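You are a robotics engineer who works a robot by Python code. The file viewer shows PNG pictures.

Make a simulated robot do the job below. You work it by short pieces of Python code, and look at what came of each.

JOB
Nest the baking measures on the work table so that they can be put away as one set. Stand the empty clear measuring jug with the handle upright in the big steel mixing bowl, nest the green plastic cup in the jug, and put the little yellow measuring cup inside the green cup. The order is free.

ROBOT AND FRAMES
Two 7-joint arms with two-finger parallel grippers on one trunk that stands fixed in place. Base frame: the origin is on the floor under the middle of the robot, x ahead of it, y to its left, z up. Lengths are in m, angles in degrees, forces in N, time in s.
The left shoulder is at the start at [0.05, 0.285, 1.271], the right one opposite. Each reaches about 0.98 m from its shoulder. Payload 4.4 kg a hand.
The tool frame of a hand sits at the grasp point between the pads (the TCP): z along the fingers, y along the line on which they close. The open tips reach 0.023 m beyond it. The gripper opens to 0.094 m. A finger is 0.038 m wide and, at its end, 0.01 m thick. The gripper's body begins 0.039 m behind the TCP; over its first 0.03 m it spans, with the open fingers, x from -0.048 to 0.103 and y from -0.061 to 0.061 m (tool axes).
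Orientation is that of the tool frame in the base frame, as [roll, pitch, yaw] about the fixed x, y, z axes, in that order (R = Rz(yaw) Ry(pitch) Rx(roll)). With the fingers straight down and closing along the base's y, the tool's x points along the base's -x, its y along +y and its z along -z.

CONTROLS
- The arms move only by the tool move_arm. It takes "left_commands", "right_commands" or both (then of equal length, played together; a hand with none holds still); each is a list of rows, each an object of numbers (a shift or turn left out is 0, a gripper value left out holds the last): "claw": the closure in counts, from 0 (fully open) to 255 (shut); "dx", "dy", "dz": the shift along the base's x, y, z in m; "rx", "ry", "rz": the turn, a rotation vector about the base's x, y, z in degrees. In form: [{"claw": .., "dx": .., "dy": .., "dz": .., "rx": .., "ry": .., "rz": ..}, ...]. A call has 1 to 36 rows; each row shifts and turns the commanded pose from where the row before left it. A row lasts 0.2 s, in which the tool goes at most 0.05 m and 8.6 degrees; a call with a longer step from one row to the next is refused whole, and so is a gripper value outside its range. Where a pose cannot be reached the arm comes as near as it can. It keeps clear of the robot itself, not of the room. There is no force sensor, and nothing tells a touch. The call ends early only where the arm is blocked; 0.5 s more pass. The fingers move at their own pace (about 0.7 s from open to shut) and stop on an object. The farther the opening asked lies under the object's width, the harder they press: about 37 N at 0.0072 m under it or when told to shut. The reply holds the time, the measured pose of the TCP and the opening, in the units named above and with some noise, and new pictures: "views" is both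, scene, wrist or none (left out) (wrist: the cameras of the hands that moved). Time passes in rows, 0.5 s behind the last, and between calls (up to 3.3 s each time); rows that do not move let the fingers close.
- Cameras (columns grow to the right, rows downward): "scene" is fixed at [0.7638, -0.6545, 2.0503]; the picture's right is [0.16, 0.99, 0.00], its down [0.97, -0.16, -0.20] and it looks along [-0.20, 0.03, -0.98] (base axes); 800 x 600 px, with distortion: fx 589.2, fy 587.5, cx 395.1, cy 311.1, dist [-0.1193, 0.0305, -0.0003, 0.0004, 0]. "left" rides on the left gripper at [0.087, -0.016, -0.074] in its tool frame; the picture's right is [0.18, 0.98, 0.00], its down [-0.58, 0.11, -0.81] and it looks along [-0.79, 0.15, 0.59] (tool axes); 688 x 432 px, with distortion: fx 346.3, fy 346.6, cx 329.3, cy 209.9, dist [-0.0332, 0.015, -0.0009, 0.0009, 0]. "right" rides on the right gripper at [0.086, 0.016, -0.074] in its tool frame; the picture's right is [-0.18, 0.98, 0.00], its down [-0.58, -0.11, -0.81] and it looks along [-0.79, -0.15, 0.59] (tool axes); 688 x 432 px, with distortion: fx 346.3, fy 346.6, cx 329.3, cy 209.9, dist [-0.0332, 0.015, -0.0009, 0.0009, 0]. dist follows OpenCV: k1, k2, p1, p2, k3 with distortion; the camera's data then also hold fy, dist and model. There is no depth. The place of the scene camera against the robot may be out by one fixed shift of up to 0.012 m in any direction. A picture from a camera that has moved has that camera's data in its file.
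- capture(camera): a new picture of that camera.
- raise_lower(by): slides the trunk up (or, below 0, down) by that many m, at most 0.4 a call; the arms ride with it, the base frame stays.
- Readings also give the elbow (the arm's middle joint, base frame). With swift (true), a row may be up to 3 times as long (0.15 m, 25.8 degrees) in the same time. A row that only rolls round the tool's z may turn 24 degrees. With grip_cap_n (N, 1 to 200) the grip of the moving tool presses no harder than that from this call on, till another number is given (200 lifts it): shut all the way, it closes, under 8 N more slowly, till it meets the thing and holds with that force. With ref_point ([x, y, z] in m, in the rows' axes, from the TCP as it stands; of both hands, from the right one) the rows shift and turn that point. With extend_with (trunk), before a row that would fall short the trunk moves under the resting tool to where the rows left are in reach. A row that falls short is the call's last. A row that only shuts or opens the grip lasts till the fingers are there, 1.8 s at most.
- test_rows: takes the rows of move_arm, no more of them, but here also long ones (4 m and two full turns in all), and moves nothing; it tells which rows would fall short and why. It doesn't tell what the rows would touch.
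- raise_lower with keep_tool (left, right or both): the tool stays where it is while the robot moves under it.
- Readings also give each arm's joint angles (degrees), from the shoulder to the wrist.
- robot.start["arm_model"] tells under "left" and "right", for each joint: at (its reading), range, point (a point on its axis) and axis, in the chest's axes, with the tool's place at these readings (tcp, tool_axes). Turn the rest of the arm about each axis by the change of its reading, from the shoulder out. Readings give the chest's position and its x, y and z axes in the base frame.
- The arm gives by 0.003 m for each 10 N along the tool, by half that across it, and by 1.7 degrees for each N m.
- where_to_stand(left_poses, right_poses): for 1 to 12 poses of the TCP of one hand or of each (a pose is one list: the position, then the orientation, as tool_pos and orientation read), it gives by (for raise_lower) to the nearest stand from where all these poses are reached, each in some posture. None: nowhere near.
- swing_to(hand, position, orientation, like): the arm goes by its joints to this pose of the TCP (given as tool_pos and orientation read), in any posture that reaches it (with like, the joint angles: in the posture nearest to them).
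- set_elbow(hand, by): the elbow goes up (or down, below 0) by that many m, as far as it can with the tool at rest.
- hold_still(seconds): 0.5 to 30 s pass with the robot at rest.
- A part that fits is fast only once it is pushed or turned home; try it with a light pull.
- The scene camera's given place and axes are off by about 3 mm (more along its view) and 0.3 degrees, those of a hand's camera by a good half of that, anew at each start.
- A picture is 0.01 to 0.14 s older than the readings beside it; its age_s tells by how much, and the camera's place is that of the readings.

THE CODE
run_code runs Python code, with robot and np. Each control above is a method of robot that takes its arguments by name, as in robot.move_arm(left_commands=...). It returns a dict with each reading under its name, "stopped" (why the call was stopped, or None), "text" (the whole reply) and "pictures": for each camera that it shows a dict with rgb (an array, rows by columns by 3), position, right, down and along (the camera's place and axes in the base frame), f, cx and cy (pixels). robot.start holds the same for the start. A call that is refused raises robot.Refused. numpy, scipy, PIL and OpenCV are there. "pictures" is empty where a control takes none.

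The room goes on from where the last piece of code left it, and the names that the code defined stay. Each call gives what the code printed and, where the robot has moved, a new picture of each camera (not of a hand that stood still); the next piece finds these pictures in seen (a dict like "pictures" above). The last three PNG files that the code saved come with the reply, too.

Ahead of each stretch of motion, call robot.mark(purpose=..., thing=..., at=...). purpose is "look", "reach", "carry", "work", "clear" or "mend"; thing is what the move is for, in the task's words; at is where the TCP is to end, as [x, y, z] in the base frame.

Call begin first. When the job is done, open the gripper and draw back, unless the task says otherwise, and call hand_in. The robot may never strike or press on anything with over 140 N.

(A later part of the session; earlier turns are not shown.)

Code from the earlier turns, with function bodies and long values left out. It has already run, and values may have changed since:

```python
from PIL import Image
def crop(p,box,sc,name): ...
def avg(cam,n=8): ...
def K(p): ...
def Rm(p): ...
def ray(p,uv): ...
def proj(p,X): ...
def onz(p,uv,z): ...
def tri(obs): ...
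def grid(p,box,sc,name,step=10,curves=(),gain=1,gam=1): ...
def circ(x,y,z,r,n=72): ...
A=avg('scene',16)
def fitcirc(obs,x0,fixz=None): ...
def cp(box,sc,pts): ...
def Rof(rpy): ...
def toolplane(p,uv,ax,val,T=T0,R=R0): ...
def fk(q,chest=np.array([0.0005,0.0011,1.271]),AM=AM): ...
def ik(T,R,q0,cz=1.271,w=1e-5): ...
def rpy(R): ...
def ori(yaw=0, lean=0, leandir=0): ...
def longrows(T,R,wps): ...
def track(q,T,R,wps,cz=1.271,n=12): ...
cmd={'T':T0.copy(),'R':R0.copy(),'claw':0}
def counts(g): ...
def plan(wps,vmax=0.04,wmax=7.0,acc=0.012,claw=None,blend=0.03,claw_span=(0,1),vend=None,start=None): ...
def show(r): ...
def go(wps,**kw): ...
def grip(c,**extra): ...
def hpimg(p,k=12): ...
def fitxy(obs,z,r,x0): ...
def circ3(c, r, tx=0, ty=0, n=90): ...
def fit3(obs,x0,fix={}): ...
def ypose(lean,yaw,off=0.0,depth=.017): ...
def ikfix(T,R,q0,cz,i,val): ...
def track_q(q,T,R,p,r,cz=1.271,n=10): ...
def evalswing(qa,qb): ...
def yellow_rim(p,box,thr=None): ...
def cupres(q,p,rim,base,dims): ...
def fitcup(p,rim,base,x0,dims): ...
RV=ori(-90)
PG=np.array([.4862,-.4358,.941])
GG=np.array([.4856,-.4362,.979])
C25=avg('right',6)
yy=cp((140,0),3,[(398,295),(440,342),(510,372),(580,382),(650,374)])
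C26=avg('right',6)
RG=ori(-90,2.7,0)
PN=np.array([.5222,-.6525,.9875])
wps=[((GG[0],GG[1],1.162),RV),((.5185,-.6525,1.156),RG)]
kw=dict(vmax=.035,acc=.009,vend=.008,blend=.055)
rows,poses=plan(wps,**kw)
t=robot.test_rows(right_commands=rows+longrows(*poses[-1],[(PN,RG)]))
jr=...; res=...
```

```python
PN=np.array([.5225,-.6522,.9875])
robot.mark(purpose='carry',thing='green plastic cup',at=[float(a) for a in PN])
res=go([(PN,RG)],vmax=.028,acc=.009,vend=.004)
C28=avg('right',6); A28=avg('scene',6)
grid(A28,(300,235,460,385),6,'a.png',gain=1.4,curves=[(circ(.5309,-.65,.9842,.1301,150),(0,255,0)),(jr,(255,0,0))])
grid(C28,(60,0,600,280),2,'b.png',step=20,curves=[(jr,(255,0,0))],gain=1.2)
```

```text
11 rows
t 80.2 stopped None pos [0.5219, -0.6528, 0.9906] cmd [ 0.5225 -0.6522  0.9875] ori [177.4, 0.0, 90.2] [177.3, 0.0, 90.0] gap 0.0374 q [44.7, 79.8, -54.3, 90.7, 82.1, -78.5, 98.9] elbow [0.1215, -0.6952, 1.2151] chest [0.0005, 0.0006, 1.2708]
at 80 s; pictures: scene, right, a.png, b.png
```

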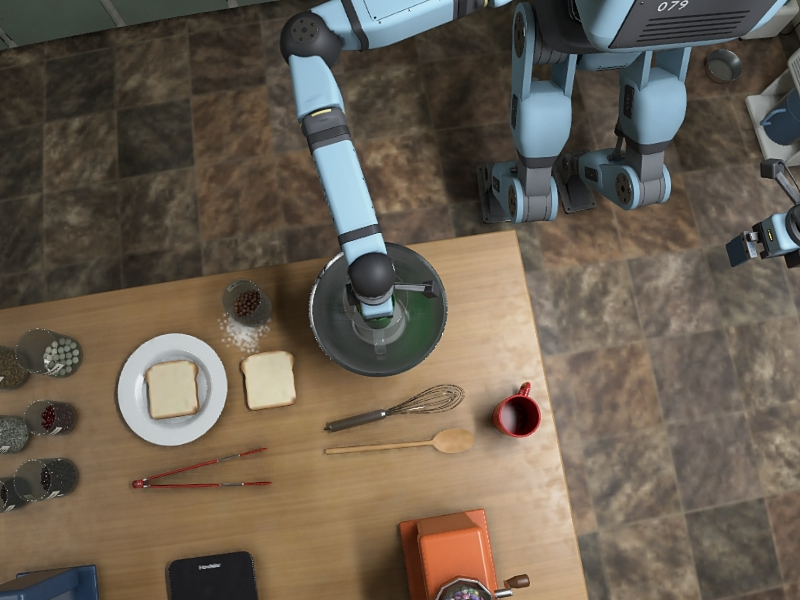

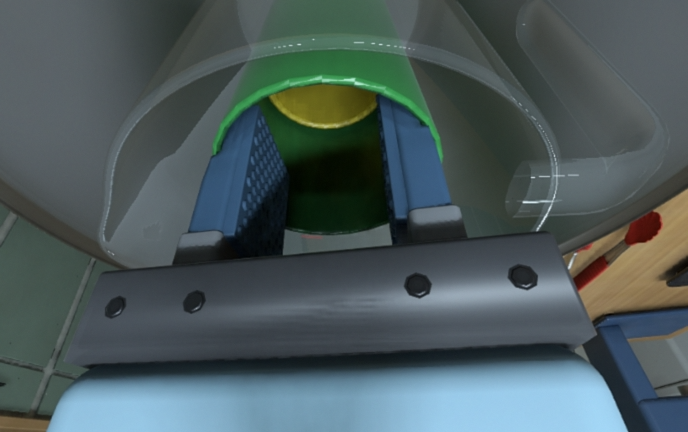

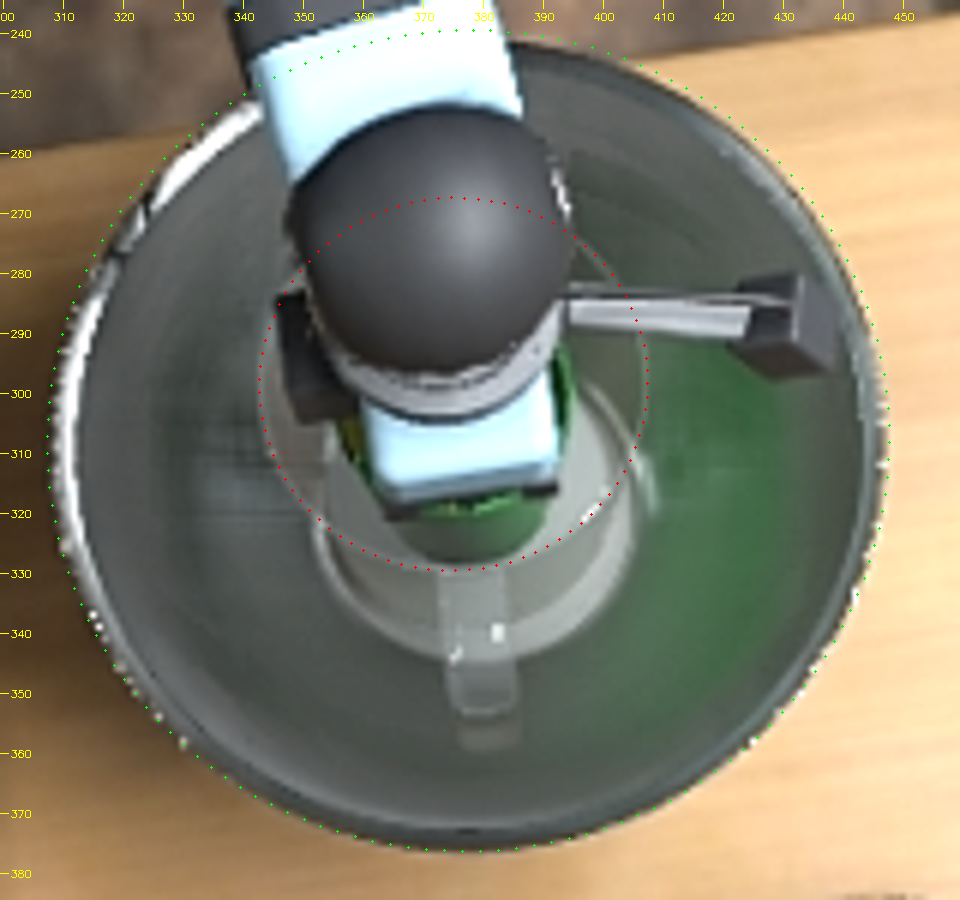

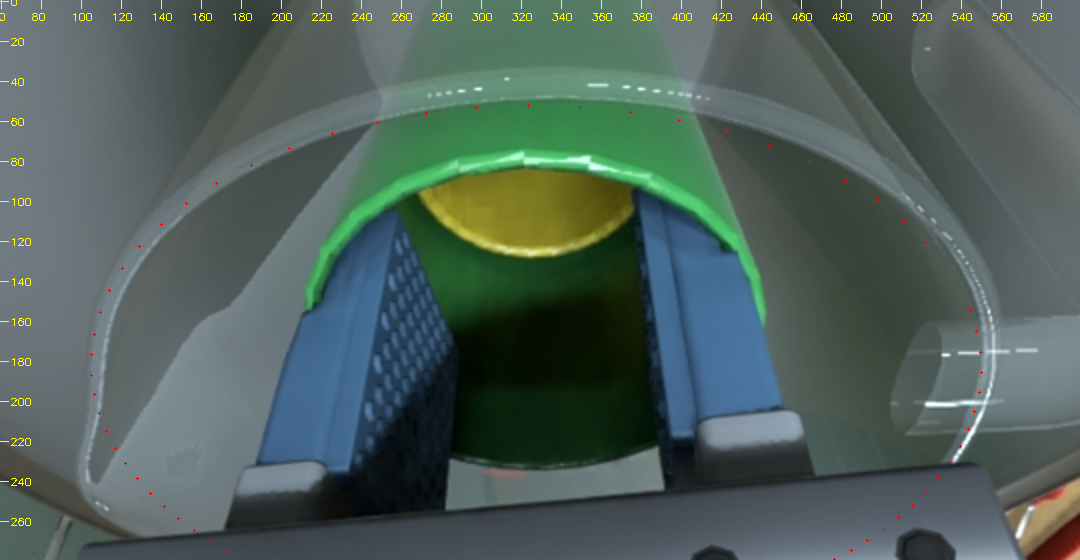

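```python
END=np.array([.39,-.56,1.17])
wps=[((.5185,-.6522,1.11),RG),(END,ori(-75))]
kw=dict(vmax=.035,acc=.009,vend=.012,blend=.04)
rows,poses=plan(wps,**kw)
k=[i for i,(p,_) in enumerate(poses) if p[2]>1.07][0]
for i in range(k+1,len(rows)): rows[i]['claw']=0
t=robot.test_rows(right_commands=rows); print(t['text'])
robot.mark(purpose='clear',thing='green plastic cup',at=[float(a) for a in END])
res=robot.move_arm(right_commands=[dict(claw=counts(.034)),dict(claw=counts(.022))]); show(res)
if res['right_finger_gap']<.027 and 'every row' in t['text']:
    res=robot.move_arm(right_commands=rows); cmd['T'],cmd['R']=poses[-1]; cmd['claw']=0; show(res)
A29=avg('scene',10); C29=avg('right',6)
grid(A29,(300,235,460,385),7,'a.png',gain=1.4,curves=[(circ(.5309,-.65,.9842,.1301,150),(0,255,0)),(jr,(255,0,0))])
d=np.abs(A29['rgb'].astype(int)-A['rgb'].astype(int)).max(2)
Image.fromarray(np.clip(d*3,0,255).astype(np.uint8)).save('c.png')
grid(A29,(190,245,295,365),7,'b.png',step=10,gain=1.3,curves=[(circ(.468,-.909,.9643,.039),(0,255,255))])
```

```text
every row is in reach
t 81.2 stopped None pos [0.5218, -0.6517, 0.988] cmd [ 0.5225 -0.6522  0.9875] ori [177.5, -0.1, 90.2] [177.3, 0.0, 90.0] gap 0.0215 q [44.6, 79.7, -54.3, 90.6, 82.1, -78.4, 99.0] elbow [0.1218, -0.6929, 1.213] chest [0.0008, 0.0001, 1.2707]
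t 84.1 stopped None pos [0.3898, -0.5608, 1.1716] cmd [ 0.39 -0.56  1.17] ori [-179.9, 0.1, 104.8] [180.0, 0.0, 105.0] gap 0.0939 q [51.7, 99.5, -45.7, 120.5, 98.2, -92.5, 98.8] elbow [0.0138, -0.7007, 1.3129] chest [-0.0003, -0.0, 1.2677]
at 84 s; pictures: scene, right, a.png, c.png, b.png
```

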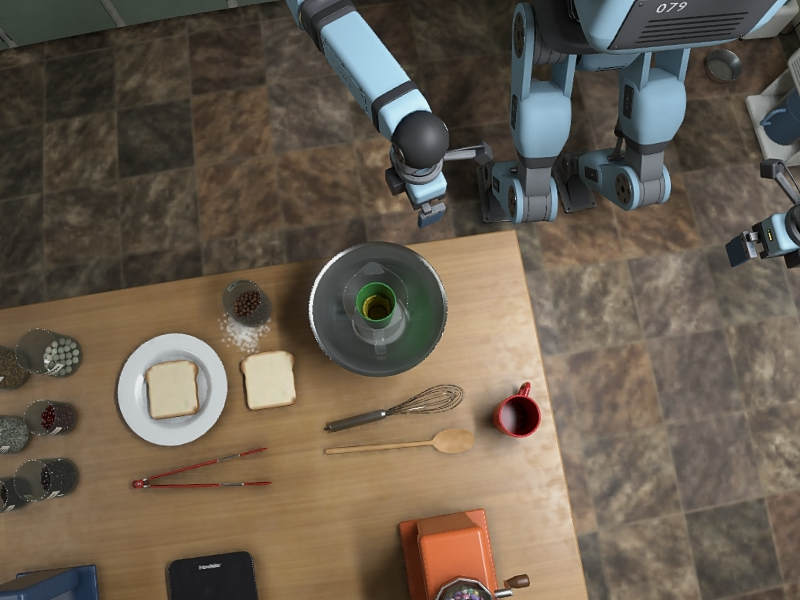

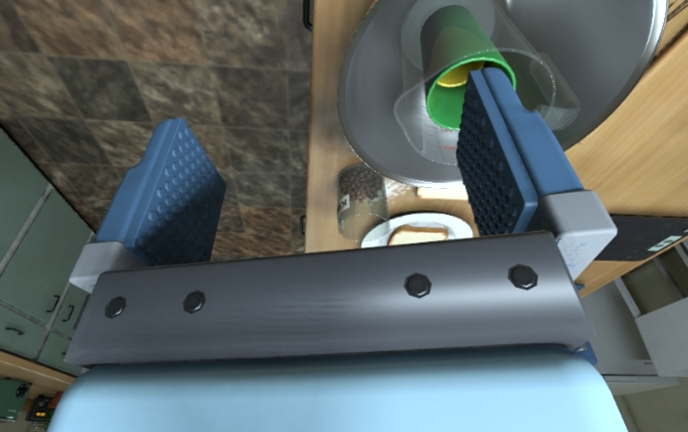

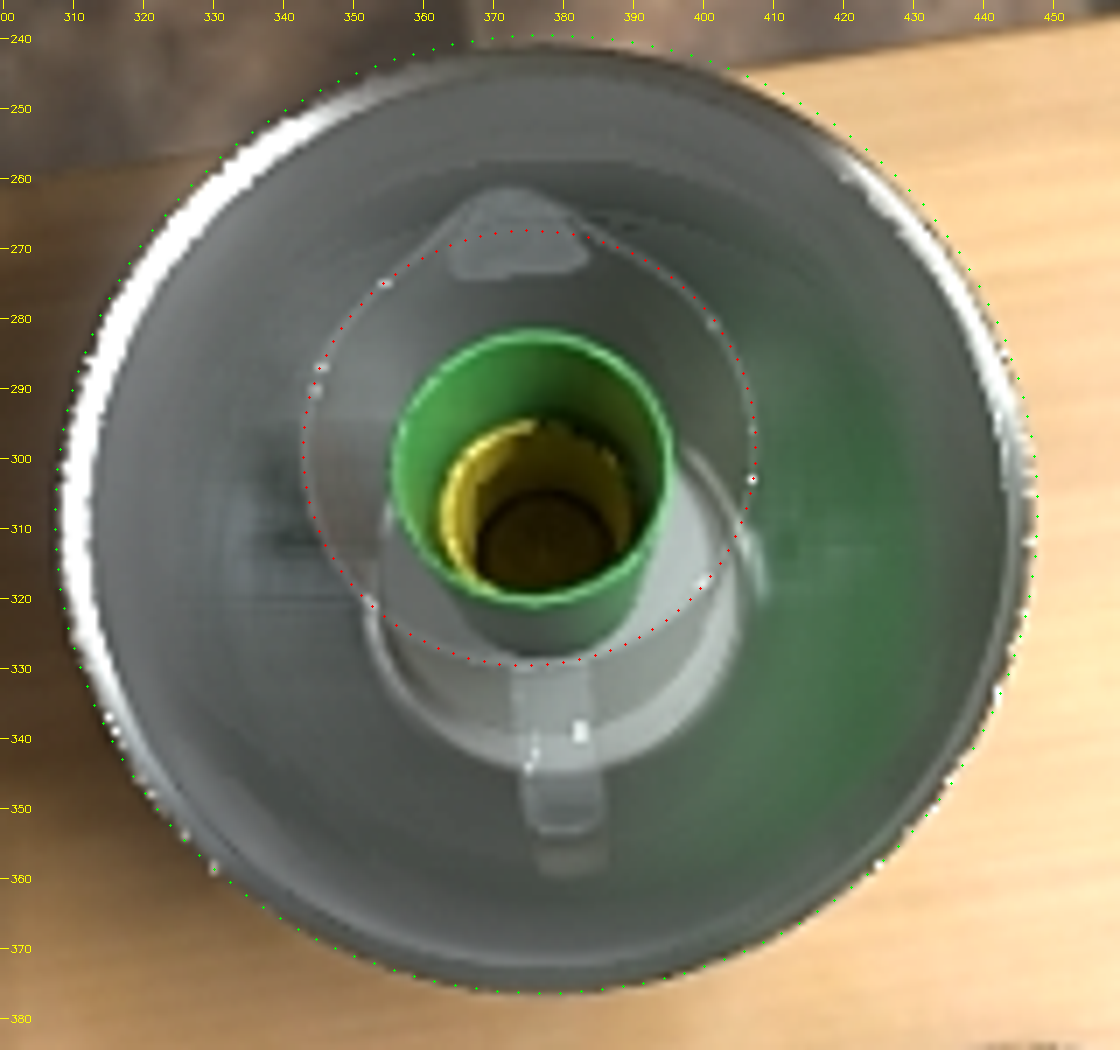

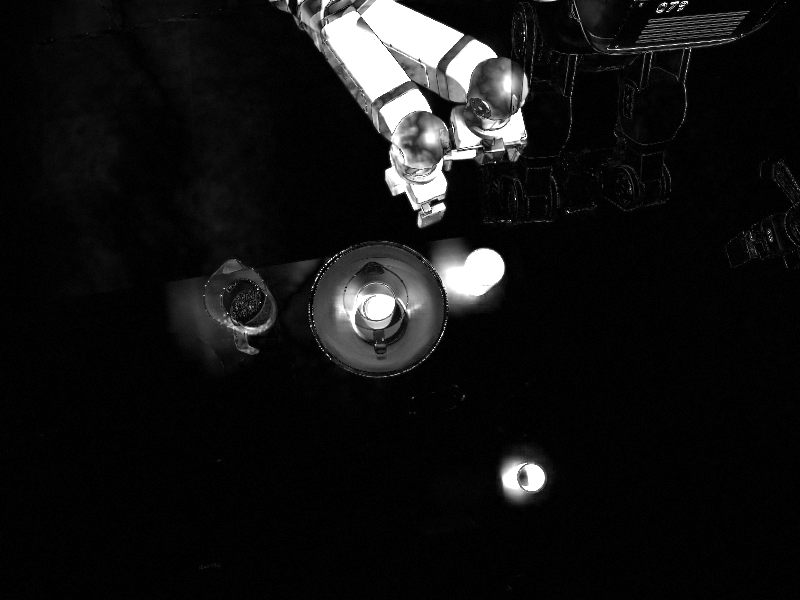

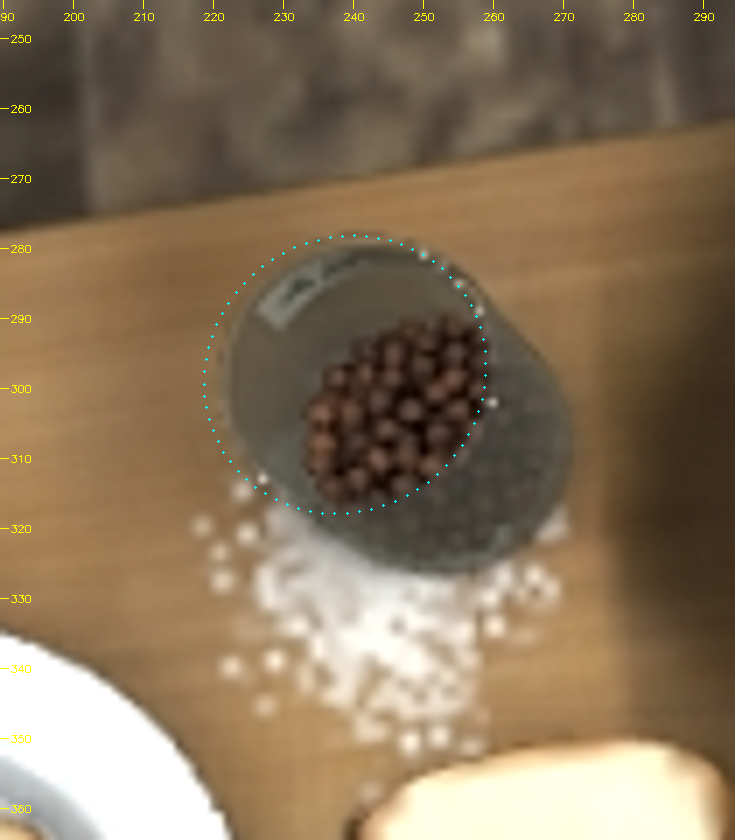

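Request:
hand_in()

```text
Handed in.
```

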